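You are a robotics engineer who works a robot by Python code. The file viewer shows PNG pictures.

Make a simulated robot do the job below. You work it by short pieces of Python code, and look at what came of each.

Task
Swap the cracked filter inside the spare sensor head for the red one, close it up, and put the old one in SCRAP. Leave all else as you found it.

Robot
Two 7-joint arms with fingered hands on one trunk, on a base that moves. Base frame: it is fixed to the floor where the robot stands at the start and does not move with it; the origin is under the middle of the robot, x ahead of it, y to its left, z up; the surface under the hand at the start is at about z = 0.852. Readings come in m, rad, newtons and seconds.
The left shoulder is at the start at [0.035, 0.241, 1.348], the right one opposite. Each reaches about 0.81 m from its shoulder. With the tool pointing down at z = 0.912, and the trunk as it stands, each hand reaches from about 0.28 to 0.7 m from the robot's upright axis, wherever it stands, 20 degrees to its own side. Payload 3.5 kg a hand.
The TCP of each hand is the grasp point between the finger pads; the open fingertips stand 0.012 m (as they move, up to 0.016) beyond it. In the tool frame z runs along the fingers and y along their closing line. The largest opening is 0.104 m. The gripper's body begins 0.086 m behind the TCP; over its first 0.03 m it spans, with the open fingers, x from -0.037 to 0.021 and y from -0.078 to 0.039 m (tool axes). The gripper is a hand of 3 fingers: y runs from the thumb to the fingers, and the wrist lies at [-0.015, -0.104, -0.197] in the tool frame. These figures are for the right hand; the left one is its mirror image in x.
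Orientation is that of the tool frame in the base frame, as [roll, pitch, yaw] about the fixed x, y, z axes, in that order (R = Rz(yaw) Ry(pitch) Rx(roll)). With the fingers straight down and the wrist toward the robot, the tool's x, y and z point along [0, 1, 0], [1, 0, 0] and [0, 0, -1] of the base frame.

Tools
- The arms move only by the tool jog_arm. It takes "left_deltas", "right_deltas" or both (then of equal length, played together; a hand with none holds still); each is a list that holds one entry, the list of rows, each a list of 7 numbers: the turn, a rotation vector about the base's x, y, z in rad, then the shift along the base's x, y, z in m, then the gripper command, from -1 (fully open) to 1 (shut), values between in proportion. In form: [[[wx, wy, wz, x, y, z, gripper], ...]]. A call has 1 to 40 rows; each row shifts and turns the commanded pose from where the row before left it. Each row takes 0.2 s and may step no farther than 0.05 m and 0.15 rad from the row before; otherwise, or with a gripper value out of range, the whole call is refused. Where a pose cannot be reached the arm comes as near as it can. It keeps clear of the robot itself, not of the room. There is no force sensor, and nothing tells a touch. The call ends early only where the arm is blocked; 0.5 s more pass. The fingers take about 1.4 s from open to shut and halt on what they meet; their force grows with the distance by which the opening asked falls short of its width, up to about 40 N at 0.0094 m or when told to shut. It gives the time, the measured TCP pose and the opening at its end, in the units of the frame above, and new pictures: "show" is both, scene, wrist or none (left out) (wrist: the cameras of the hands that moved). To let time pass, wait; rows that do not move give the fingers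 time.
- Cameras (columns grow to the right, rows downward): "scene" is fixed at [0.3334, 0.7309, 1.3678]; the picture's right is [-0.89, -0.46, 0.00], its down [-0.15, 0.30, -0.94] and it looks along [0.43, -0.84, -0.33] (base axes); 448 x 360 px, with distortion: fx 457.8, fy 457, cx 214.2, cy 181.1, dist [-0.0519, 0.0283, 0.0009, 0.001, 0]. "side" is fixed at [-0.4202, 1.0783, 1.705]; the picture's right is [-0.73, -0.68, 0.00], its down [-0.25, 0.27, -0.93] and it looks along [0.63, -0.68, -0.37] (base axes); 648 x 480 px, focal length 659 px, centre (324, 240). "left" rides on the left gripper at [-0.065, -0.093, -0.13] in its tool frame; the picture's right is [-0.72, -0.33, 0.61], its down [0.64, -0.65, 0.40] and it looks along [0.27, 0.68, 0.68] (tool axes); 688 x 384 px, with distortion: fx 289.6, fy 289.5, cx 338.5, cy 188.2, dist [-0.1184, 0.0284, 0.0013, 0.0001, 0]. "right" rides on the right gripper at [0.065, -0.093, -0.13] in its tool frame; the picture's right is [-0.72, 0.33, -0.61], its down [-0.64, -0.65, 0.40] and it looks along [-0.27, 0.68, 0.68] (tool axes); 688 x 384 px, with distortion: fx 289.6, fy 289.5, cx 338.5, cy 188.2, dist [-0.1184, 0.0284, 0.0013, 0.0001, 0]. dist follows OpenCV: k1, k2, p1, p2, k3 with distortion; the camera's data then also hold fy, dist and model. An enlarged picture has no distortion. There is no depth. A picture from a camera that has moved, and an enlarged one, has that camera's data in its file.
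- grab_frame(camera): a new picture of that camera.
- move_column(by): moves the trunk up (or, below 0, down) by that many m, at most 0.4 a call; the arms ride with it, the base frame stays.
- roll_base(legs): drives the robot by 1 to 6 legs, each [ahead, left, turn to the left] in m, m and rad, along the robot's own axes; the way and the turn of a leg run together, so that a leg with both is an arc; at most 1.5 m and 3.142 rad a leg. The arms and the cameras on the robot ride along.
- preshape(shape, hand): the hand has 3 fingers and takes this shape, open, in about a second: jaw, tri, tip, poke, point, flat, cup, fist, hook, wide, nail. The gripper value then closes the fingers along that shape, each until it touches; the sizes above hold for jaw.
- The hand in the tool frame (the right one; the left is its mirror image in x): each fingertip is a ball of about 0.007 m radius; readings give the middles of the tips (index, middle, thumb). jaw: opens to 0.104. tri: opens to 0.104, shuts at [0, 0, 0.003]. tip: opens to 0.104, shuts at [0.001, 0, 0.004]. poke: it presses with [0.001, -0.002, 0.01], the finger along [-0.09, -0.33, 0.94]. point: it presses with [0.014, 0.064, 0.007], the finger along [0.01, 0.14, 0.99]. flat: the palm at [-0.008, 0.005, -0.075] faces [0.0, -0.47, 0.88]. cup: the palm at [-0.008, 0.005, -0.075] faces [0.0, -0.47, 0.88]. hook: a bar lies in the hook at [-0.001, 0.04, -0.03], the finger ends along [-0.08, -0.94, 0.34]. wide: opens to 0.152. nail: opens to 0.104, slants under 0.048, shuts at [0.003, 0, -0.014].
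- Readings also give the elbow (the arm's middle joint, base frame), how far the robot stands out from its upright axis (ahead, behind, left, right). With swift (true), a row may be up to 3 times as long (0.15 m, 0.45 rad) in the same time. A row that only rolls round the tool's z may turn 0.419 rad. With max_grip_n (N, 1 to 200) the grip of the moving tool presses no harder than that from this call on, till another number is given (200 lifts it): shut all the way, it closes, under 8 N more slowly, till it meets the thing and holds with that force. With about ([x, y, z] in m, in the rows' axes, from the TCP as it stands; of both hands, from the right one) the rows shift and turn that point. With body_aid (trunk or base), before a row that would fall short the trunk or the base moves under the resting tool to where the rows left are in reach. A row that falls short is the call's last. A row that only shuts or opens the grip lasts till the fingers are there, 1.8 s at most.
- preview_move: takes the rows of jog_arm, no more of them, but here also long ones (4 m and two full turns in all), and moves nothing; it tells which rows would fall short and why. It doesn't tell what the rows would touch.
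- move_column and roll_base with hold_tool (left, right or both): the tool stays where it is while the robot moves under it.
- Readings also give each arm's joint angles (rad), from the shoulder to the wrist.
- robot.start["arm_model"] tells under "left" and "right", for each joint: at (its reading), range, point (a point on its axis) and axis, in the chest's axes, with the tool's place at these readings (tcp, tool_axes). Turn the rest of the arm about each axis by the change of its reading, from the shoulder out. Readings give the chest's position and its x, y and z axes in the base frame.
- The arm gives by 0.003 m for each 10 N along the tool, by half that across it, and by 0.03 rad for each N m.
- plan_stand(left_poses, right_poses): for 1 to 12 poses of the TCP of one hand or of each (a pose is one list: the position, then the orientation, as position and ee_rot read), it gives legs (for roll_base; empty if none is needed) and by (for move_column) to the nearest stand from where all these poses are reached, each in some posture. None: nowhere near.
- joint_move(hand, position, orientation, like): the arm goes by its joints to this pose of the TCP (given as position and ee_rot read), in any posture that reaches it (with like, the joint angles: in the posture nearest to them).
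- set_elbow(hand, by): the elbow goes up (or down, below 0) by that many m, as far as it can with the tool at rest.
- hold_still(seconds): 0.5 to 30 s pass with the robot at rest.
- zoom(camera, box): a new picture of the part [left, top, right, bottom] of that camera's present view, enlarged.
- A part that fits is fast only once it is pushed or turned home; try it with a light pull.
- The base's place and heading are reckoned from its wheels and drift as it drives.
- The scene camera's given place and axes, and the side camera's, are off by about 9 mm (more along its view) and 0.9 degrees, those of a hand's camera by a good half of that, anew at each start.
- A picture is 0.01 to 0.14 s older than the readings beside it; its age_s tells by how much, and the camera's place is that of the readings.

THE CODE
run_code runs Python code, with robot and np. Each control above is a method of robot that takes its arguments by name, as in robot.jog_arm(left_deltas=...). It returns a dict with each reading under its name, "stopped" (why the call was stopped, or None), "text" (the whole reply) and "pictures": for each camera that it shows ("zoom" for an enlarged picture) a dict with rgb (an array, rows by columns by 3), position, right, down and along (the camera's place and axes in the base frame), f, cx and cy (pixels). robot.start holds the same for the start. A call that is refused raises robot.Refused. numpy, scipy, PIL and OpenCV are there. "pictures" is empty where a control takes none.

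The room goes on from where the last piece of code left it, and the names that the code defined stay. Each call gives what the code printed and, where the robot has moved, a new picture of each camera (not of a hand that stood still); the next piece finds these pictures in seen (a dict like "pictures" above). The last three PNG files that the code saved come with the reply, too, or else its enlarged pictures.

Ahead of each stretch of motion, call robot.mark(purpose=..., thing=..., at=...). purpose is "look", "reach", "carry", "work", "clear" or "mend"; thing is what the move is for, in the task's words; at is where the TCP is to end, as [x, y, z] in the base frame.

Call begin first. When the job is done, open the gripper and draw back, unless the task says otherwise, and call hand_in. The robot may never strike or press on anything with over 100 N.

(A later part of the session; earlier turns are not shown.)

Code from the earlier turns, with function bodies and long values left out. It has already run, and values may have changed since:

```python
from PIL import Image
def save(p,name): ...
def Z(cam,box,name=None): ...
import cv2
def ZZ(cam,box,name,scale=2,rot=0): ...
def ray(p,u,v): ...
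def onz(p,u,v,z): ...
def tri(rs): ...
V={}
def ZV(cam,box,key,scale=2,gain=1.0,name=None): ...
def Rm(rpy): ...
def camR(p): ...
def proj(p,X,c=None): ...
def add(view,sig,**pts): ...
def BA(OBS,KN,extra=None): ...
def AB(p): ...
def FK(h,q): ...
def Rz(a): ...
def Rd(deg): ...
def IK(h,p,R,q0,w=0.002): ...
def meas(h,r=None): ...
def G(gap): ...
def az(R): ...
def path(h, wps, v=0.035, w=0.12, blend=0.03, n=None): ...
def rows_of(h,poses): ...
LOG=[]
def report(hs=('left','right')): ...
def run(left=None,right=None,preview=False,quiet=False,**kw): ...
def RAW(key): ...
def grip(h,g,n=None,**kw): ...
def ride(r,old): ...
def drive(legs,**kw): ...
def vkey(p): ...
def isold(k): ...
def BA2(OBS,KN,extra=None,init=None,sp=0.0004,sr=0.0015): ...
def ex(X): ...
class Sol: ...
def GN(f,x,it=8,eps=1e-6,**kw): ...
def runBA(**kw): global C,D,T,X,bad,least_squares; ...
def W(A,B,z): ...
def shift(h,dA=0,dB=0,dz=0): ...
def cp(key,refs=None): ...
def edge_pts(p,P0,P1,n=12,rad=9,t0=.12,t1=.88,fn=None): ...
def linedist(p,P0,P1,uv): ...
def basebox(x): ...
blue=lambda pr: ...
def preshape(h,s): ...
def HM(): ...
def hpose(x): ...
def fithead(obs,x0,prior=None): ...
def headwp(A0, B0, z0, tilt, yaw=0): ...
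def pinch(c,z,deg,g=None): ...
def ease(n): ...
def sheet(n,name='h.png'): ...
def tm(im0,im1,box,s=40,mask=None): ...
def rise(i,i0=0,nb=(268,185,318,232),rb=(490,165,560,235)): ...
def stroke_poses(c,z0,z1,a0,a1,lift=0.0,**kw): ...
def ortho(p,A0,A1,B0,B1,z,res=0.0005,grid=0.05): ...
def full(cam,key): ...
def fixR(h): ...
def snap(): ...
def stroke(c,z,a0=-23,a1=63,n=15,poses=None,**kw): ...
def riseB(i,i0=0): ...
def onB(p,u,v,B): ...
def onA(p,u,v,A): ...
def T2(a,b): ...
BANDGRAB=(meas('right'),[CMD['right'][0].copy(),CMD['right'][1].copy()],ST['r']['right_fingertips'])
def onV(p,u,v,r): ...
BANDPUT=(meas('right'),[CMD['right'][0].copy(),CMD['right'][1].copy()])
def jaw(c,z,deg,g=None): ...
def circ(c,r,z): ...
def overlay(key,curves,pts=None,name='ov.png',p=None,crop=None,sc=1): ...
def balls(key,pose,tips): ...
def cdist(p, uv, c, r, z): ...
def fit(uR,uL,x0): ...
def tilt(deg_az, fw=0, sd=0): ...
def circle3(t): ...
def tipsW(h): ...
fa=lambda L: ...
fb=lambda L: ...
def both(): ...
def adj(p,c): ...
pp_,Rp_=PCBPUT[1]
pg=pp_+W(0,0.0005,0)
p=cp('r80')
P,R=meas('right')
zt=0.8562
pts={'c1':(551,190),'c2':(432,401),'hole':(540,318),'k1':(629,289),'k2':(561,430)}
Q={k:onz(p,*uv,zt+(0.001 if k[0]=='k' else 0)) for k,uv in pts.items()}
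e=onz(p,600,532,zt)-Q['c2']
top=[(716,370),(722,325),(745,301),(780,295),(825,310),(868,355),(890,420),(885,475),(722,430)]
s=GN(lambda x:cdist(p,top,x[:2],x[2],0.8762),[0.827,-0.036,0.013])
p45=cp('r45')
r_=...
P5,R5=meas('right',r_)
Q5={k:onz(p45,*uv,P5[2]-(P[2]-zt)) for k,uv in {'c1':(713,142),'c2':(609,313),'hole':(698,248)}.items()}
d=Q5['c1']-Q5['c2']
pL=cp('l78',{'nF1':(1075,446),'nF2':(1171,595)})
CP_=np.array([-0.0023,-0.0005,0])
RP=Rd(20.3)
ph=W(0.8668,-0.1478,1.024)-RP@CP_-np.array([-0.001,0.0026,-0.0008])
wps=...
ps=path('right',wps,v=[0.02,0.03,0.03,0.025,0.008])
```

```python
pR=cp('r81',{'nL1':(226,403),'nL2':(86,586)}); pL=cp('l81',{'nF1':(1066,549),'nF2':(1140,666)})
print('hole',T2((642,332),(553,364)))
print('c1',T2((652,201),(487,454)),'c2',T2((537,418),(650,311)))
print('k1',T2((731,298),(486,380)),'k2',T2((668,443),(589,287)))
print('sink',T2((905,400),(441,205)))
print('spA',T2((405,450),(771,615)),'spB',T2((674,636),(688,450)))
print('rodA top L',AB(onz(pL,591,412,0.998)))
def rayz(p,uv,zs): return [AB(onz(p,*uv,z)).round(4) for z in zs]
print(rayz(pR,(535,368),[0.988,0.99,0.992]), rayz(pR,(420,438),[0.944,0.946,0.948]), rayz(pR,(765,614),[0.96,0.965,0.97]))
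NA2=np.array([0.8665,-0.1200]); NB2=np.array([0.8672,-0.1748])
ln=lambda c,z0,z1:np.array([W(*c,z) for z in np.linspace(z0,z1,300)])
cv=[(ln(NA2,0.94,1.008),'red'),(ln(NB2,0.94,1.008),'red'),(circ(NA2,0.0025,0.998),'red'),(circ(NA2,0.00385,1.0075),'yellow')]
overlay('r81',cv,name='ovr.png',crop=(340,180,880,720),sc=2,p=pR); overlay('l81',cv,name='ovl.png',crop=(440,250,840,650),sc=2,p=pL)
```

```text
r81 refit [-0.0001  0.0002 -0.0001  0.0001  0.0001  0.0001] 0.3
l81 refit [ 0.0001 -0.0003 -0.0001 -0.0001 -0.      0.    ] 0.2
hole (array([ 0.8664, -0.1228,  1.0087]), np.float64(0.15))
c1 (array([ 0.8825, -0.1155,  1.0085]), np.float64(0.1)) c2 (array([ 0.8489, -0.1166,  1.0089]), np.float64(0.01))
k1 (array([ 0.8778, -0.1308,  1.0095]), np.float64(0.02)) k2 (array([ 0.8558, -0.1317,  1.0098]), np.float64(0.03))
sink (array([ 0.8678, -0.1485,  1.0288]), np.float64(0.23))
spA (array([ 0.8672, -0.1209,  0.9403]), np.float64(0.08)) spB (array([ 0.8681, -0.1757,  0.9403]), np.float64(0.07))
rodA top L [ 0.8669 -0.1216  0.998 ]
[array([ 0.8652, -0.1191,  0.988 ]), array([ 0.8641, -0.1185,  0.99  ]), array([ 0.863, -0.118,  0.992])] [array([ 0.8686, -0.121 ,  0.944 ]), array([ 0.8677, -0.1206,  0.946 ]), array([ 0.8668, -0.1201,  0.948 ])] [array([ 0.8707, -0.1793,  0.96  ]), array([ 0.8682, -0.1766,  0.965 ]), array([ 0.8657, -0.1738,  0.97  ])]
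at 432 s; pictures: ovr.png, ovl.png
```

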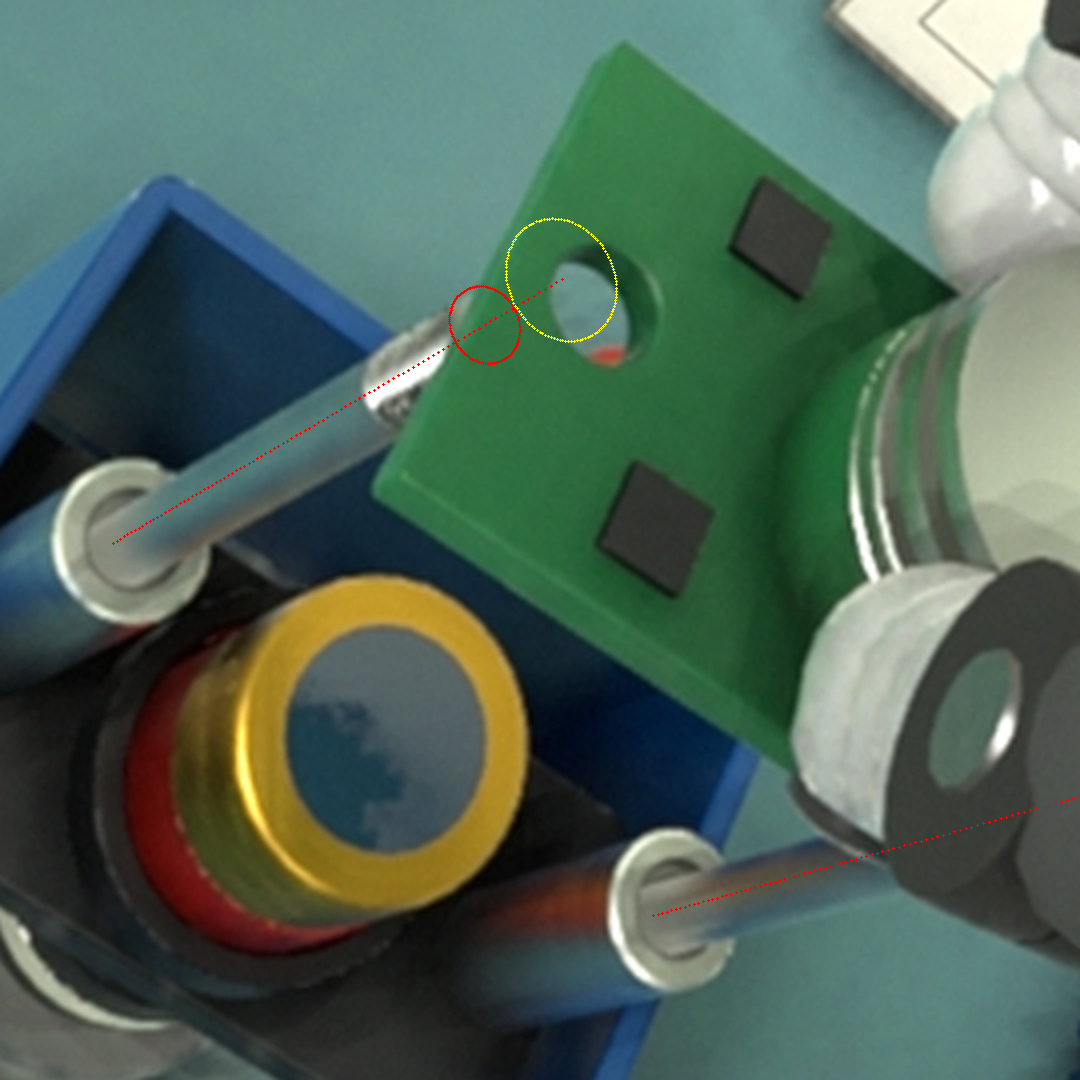

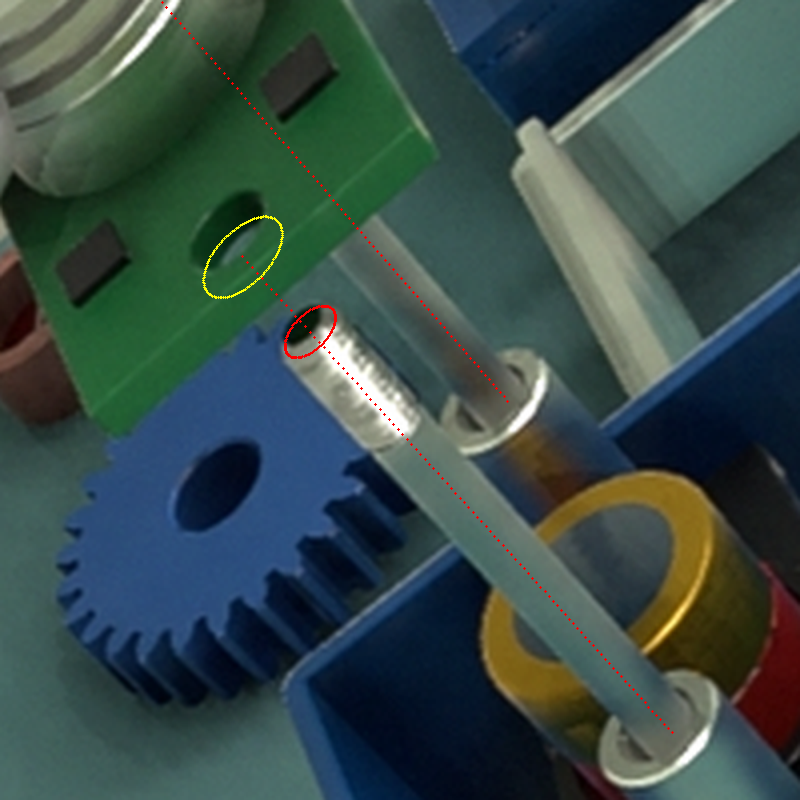

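```python
r=run(right=path('right',[(shift('right',0,0.002,-0.0055),Rd(19.5),None)],v=0.003))
ZV('right',[220,170,400,320],'r82',2,1.5)
ZV('left',[315,40,425,140],'l82',2,1.6)
pR=cp('r82'); 
NA2=np.array([0.8668,-0.121]); NB2=np.array([0.8679,-0.1757])
def track(k0,k1,uv,h=22,s=60):
    a=cv2.cvtColor(np.asarray(V[k0]['rgb']),cv2.COLOR_RGB2GRAY).astype(np.float32); b=cv2.cvtColor(np.asarray(V[k1]['rgb']),cv2.COLOR_RGB2GRAY).astype(np.float32)
    u,v=int(round(uv[0])),int(round(uv[1])); t=a[v-h:v+h,u-h:u+h]; u0,v0=max(0,u-h-s),max(0,v-h-s); w=b[v0:v+h+s,u0:u+h+s]
    m=cv2.matchTemplate(w,t,cv2.TM_CCOEFF_NORMED); _,mx,_,(x,y)=cv2.minMaxLoc(m)
    fx=fy=0
    if 0<x<m.shape[1]-1: fx=0.5*(m[y,x-1]-m[y,x+1])/(m[y,x-1]-2*m[y,x]+m[y,x+1])
    if 0<y<m.shape[0]-1: fy=0.5*(m[y-1,x]-m[y+1,x])/(m[y-1,x]-2*m[y,x]+m[y+1,x])
    if mx<0.8: print('weak match',k1,uv,round(mx,2))
    return (uv[0]+u0+x+fx+h-u, uv[1]+v0+y+fy+h-v)
tr=lambda a,b:(track('r81','r82',a),track('l81','l82',b))
pR=cp('r82',{'nL1':track('r81','r82',(226,403)),'nL2':track('r81','r82',(86,586))}); pL=cp('l82',{'nF1':track('l81','l82',(1066,549)),'nF2':track('l81','l82',(1140,666))})
print('hole',T2(*tr((642,332),(553,364))));print('k1',T2(*tr((731,298),(486,380))),'k2',T2(*tr((668,443),(589,287))))
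print('spA',T2(*tr((405,450),(771,615))),'spB',T2(*tr((674,636),(688,450))))
cv=[(ln(NA2,0.94,1.003),'red'),(ln(NB2,0.94,1.003),'red'),(circ(NA2,0.0025,0.998),'red'),(circ(NA2,0.00385,1.003),'yellow')]
overlay('r82',cv,name='ovr.png',crop=(340,180,880,720),sc=2,p=pR); overlay('l82',cv,name='ovl.png',crop=(440,250,840,650),sc=2,p=pL)
```

```text
right pos [0.8643 0.1625 1.0184] room [ 0.8678 -0.1429  1.0184] az 19.3 err mm [-0.8  3.3 -0.9] mrad [-1. -4. -3.] gap 0.0183 q [ 0.53  0.36 -0.76  2.02  0.14 -1.67  0.84]
t 432.9 stopped None chest [0.4182, 0.1179, 1.3489]
r82 refit [-0.0006 -0.0014  0.0001 -0.0005  0.0002 -0.0003] 0.9
l82 refit [ 0.0001 -0.0003 -0.0001 -0.0001 -0.      0.    ] 0.2
weak match r82 (642, 332) 0.71
hole (array([ 0.8697, -0.1246,  1.0033]), np.float64(3.05))
k1 (array([ 0.8777, -0.1282,  1.0044]), np.float64(0.15)) k2 (array([ 0.8556, -0.1285,  1.0051]), np.float64(0.02))
spA (array([ 0.8673, -0.1209,  0.9403]), np.float64(0.12)) spB (array([ 0.868 , -0.1751,  0.9407]), np.float64(0.05))
at 433 s; pictures: scene, right, side, l82.png, ovr.png, ovl.png
```

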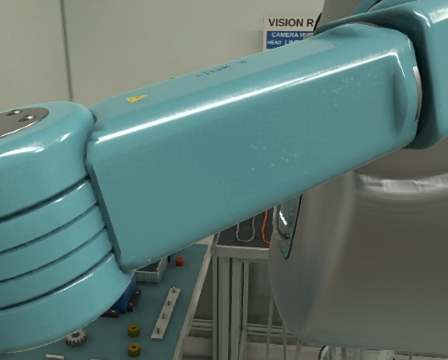

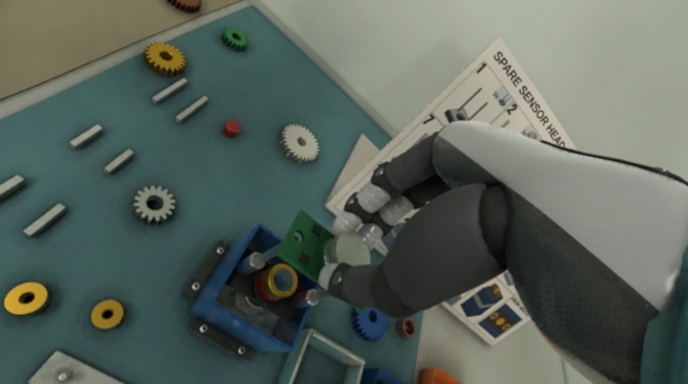

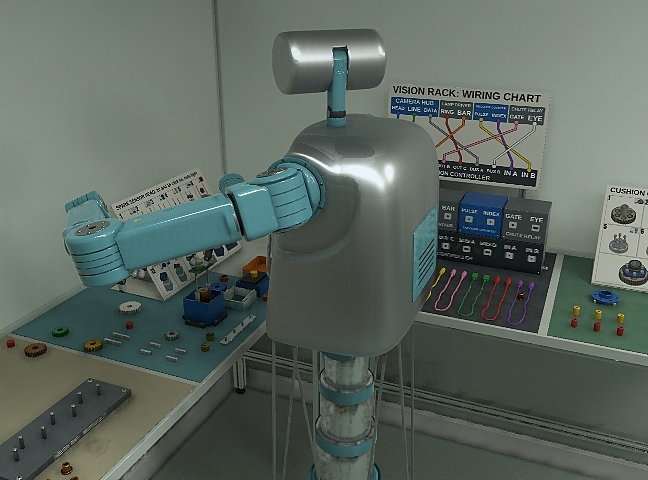

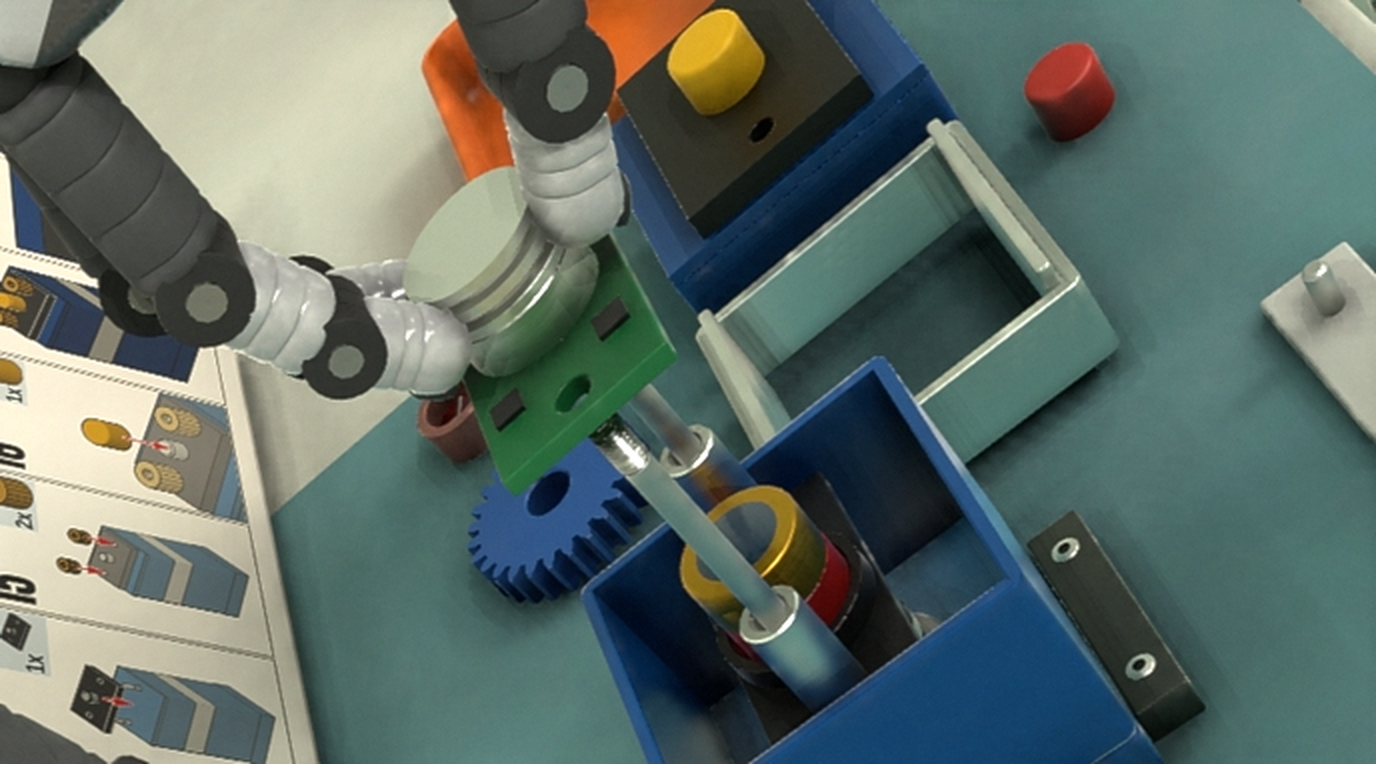

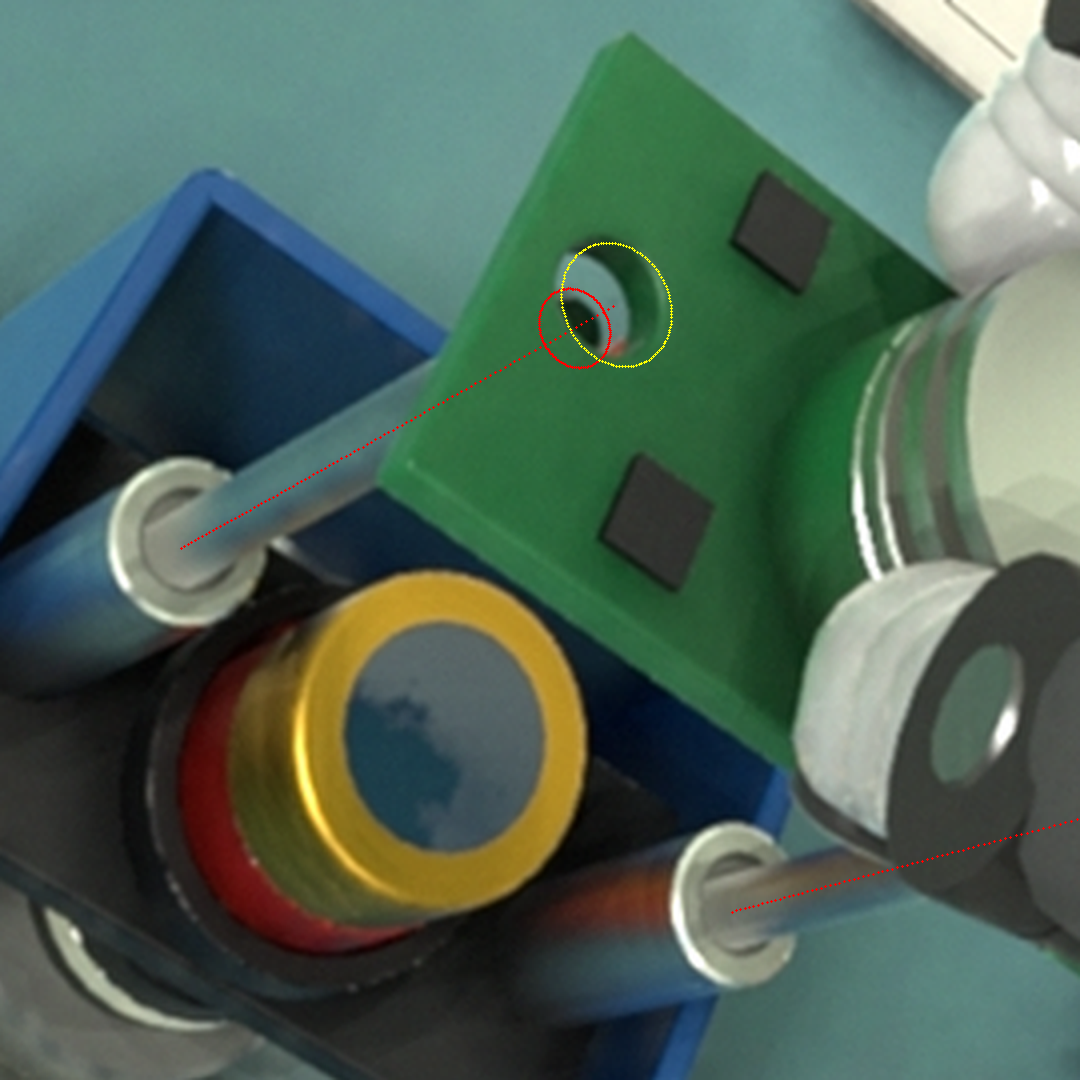

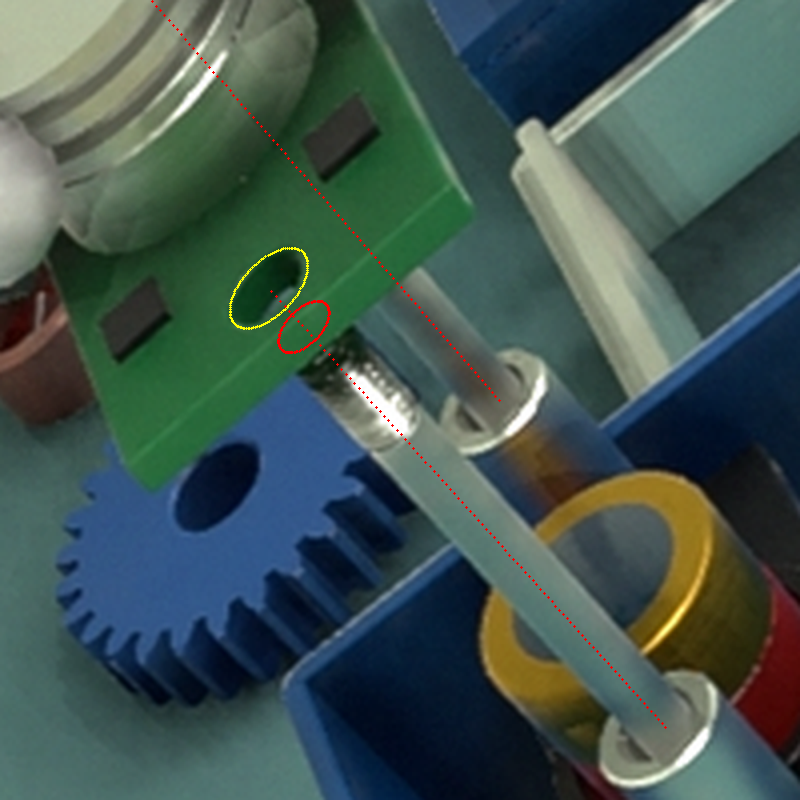

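```python
r=run(right=path('right',[(shift('right',0.0004,-0.0005,-0.012),None,None)],v=0.003))
ZV('right',[220,170,400,320],'r83',2,1.5)
ZV('left',[315,40,425,140],'l83',2,1.6)
```

```text
right pos [0.8648 0.1609 1.0059] room [ 0.8677 -0.1446  1.0059] az 19.3 err mm [-0.8  2.  -1.4] mrad [ 0. -4. -3.] gap 0.0183 q [ 0.52  0.36 -0.77  2.    0.12 -1.63  0.84]
t 434.4 stopped None chest [0.4182, 0.1177, 1.3489]
at 434 s; pictures: scene, right, side, r83.png, l83.png
```

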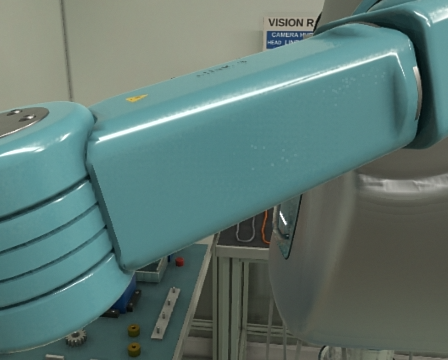

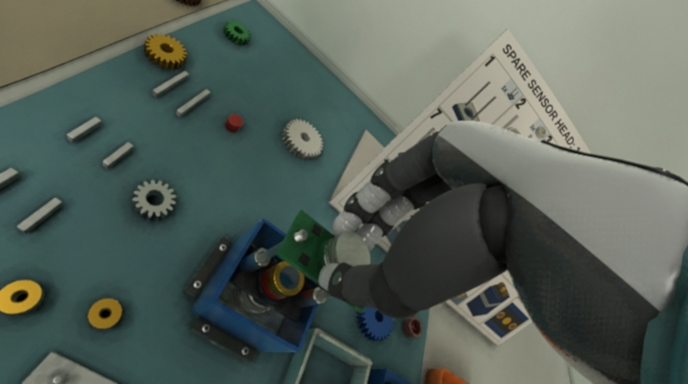

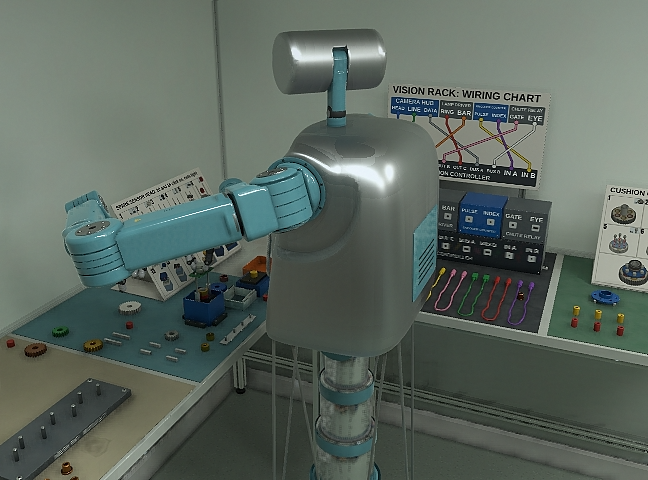

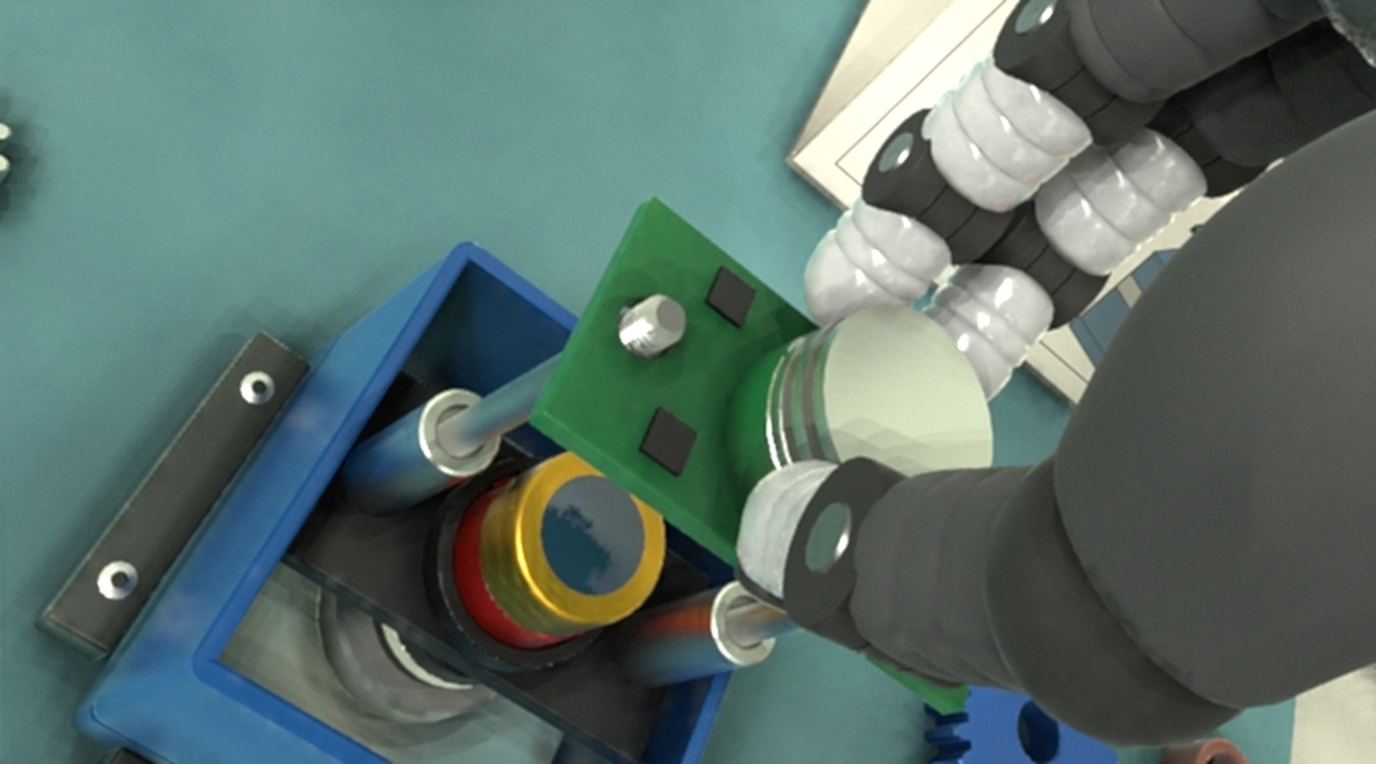

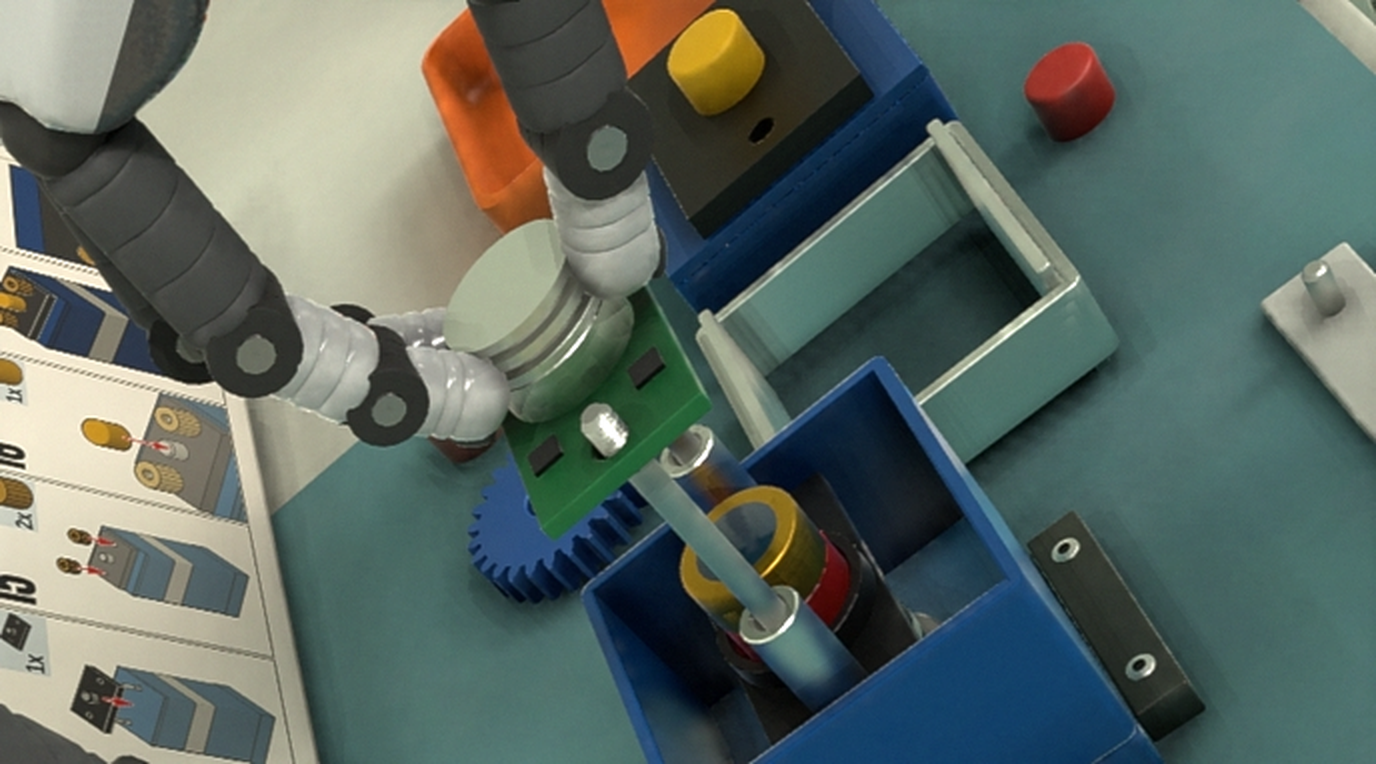

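```python
r=run(right=path('right',[(shift('right',0,0,-0.035),None,None),(shift('right',0,0,-0.0455),None,None)],v=[0.01,0.005]))
ZV('right',[220,170,400,320],'r84',2,1.5)
ZV('left',[315,40,425,140],'l84',2,1.6)
pR=cp('r84'); pL=cp('l84',{'nF1':track('l81','l84',(1066,549)),'nF2':track('l81','l84',(1140,666))})
```

```text
right pos [0.867  0.1608 0.9595] room [ 0.8697 -0.1454  0.9595] az 19.3 err mm [ 1.4  1.9 -2.3] mrad [-1. -4. -3.] gap 0.0181 q [ 0.45  0.37 -0.8   1.91  0.07 -1.49  0.86]
t 436.2 stopped None chest [0.4182, 0.1177, 1.3489]
l84 refit [ 0.     -0.0003 -0.0001 -0.0001 -0.      0.    ] 0.3
at 436 s; pictures: scene, right, side, r84.png, l84.png
```

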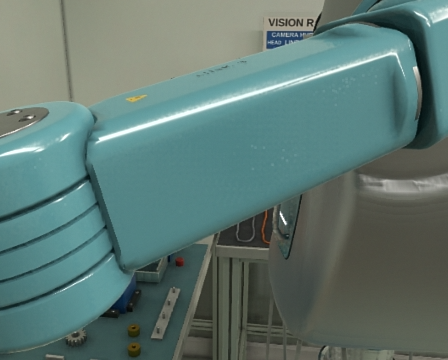

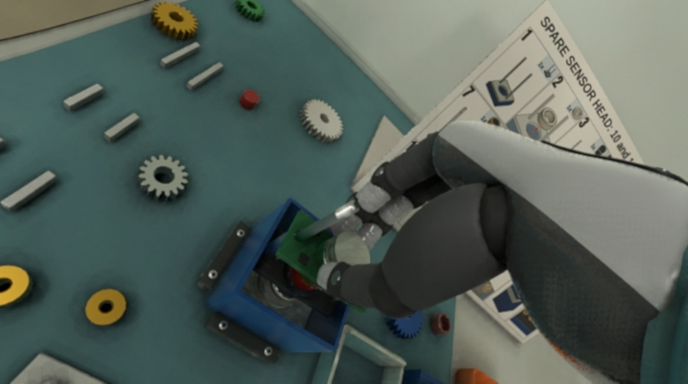

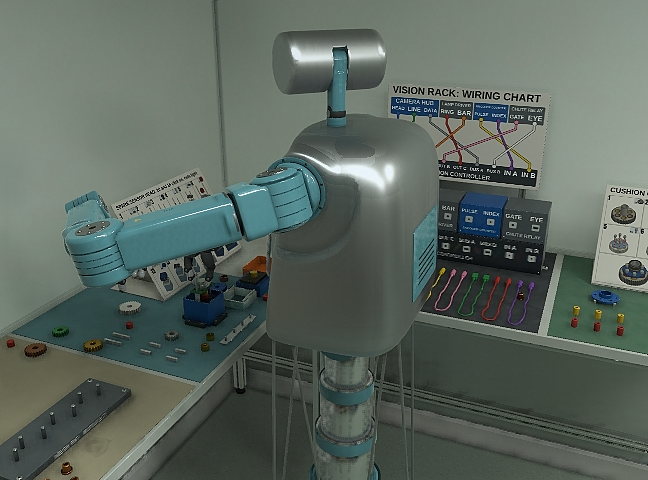

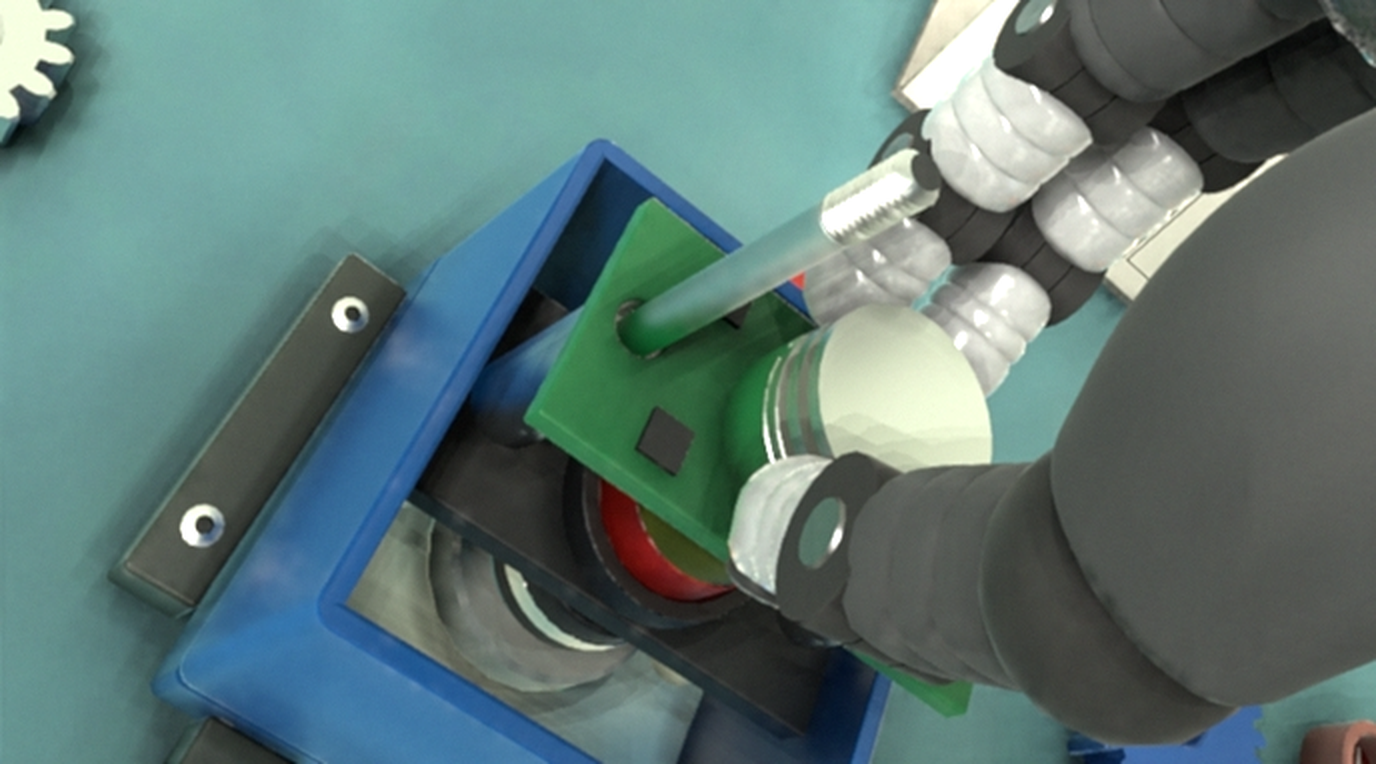

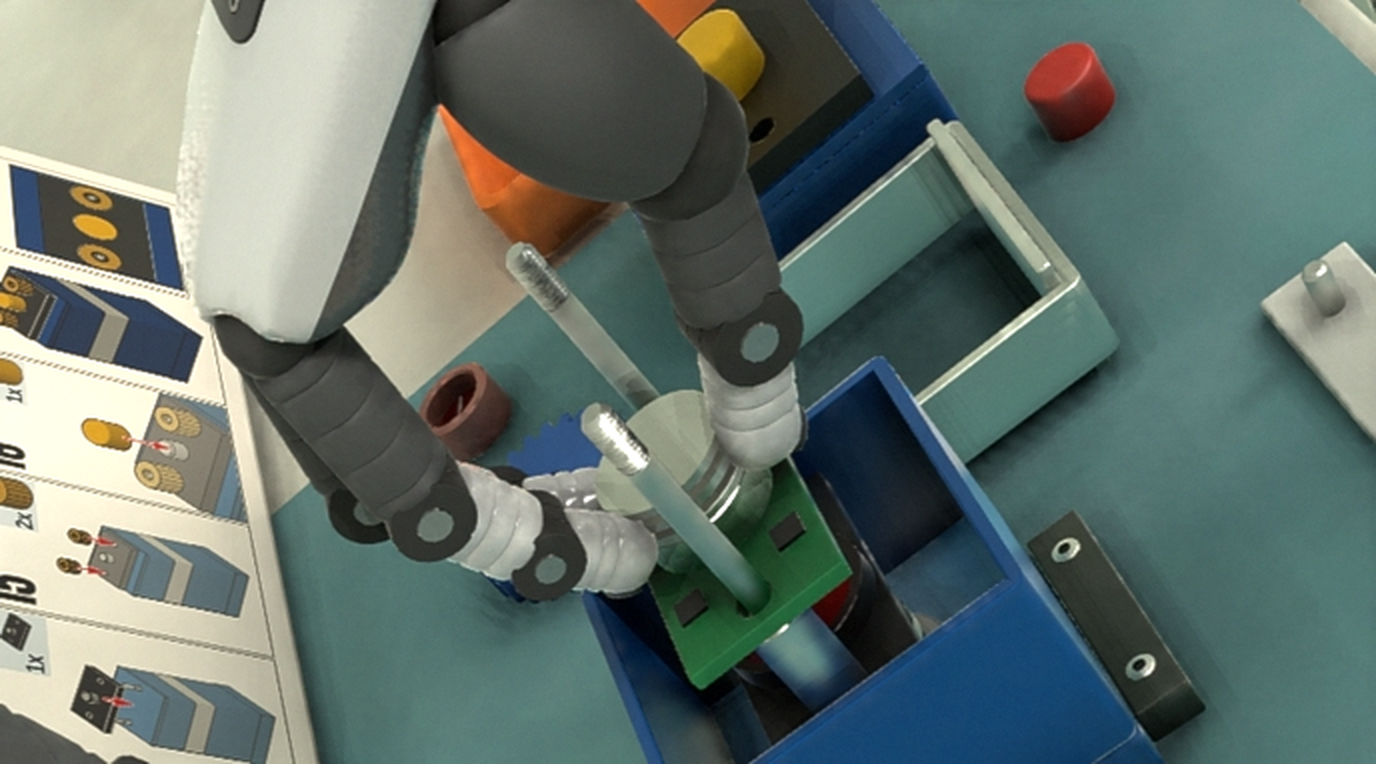

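```python
pR=cp('r84',{'nL1':(350,314),'nL2':(202,525)})
print('c1',T2((653,199),(693,673)),'c2',T2((536,414),(843,555)),'k2',T2((666,439),(787,531)))
print('rodA top',T2((926,172),(591,412)))
print('shell FL inner',T2((346,604),(1004,580)))
for nm,uv in (('BL in',(605,161)),('FL in',(346,604))): print(nm,AB(onz(pR,*uv,0.9215)).round(4))
for nm,uv in (('FR in',(874,372)),('FL in',(1004,580)),('BR in',(598,598))): print(nm,AB(onz(pL,*uv,0.9215)).round(4))
print('far corner',AB(onz(pR,966,708,0.9455)).round(4),AB(onz(pR,950,716,0.9425)).round(4))
```

```text
r84 refit [ 0.0004 -0.0007  0.0004 -0.0003 -0.0002 -0.0001] 0.7
c1 (array([ 0.8831, -0.1139,  0.9461]), np.float64(0.01)) c2 (array([ 0.8496, -0.114 ,  0.9474]), np.float64(0.23)) k2 (array([ 0.8567, -0.1294,  0.9467]), np.float64(0.01))
rodA top (array([ 0.8666, -0.1209,  0.9983]), np.float64(0.18))
shell FL inner (array([ 0.8309, -0.1132,  0.9208]), np.float64(0.17))
BL in [ 0.9016 -0.112   0.9215]
FL in [ 0.8305 -0.1129  0.9215]
FR in [ 0.832  -0.1834  0.9215]
FL in [ 0.831  -0.1125  0.9215]
BR in [ 0.903  -0.1799  0.9215]
far corner [ 0.852  -0.1823  0.9455] [ 0.8514 -0.1825  0.9425]
at 436 s; pictures: none, as the robot has not moved
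```

```python
r=run(right=path('right',[(shift('right',0.0,0.0004,-0.0032),None,None)],v=0.002))
robot.mark(purpose='clear',thing='circuit board of the sensor head',at=[float(x) for x in shift('right',0,0,0.07)])
r=grip('right',G(0.038))
ZV('right',[220,170,400,320],'r85',2,1.5)
ZV('left',[315,40,425,140],'l85',2,1.6)
print(BANDGRAB,BANDPUT)
Image.fromarray(V['r39']['rgb']).save('a.png'); print(V['r39']['f'],V['r39']['cx'],V['r39']['cy'])
```

```text
right pos [0.8649 0.1626 0.9592] room [ 0.8684 -0.143   0.9592] az 19.2 err mm [-0.6  3.4  0.6] mrad [ 1. -6. -5.] gap 0.0197 q [ 0.45  0.37 -0.8   1.91  0.06 -1.48  0.86]
t 437.5 stopped None chest [0.418, 0.1177, 1.349]
right pos [0.8649 0.1625 0.9576] room [ 0.8683 -0.1431  0.9576] az 19.2 err mm [-0.6  3.3 -1. ] mrad [-1. -4. -5.] gap 0.0369 q [ 0.44  0.37 -0.8   1.9   0.06 -1.48  0.86]
t 438.8 stopped None chest [0.4182, 0.1178, 1.3489]
tips [[0.0057, 0.0249, 0.0034], [-0.011, 0.0259, 0.0039], [0.0005, -0.0265, 0.0032]]
((array([0.8654, 0.1578, 0.936 ]), array([[-0.3515,  0.9362,  0.0009],
       [ 0.9362,  0.3515, -0.0007],
       [-0.001 ,  0.0006, -1.    ]])), [array([0.8665, 0.1545, 0.9373]), array([[-0.3547,  0.935 ,  0.    ],
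       [ 0.935 ,  0.3547,  0.    ],
       [ 0.    ,  0.    , -1.    ]])], [[0.0059, 0.0438, 0.0038], [-0.0114, 0.0451, 0.0042], [0.0, -0.0444, 0.0025]]) ((array([0.8653, 0.0428, 0.8744]), array([[-0.3525,  0.9358,  0.0018],
       [ 0.9358,  0.3525, -0.0004],
       [-0.001 ,  0.0016, -1.    ]])), [array([0.8667, 0.0404, 0.8756]), array([[-0.3547,  0.935 ,  0.    ],
       [ 0.935 ,  0.3547,  0.    ],
       [ 0.    ,  0.    , -1.    ]])])
953.0 736.8 198.2
at 439 s; pictures: scene, right, side, r85.png, l85.png, a.png
```

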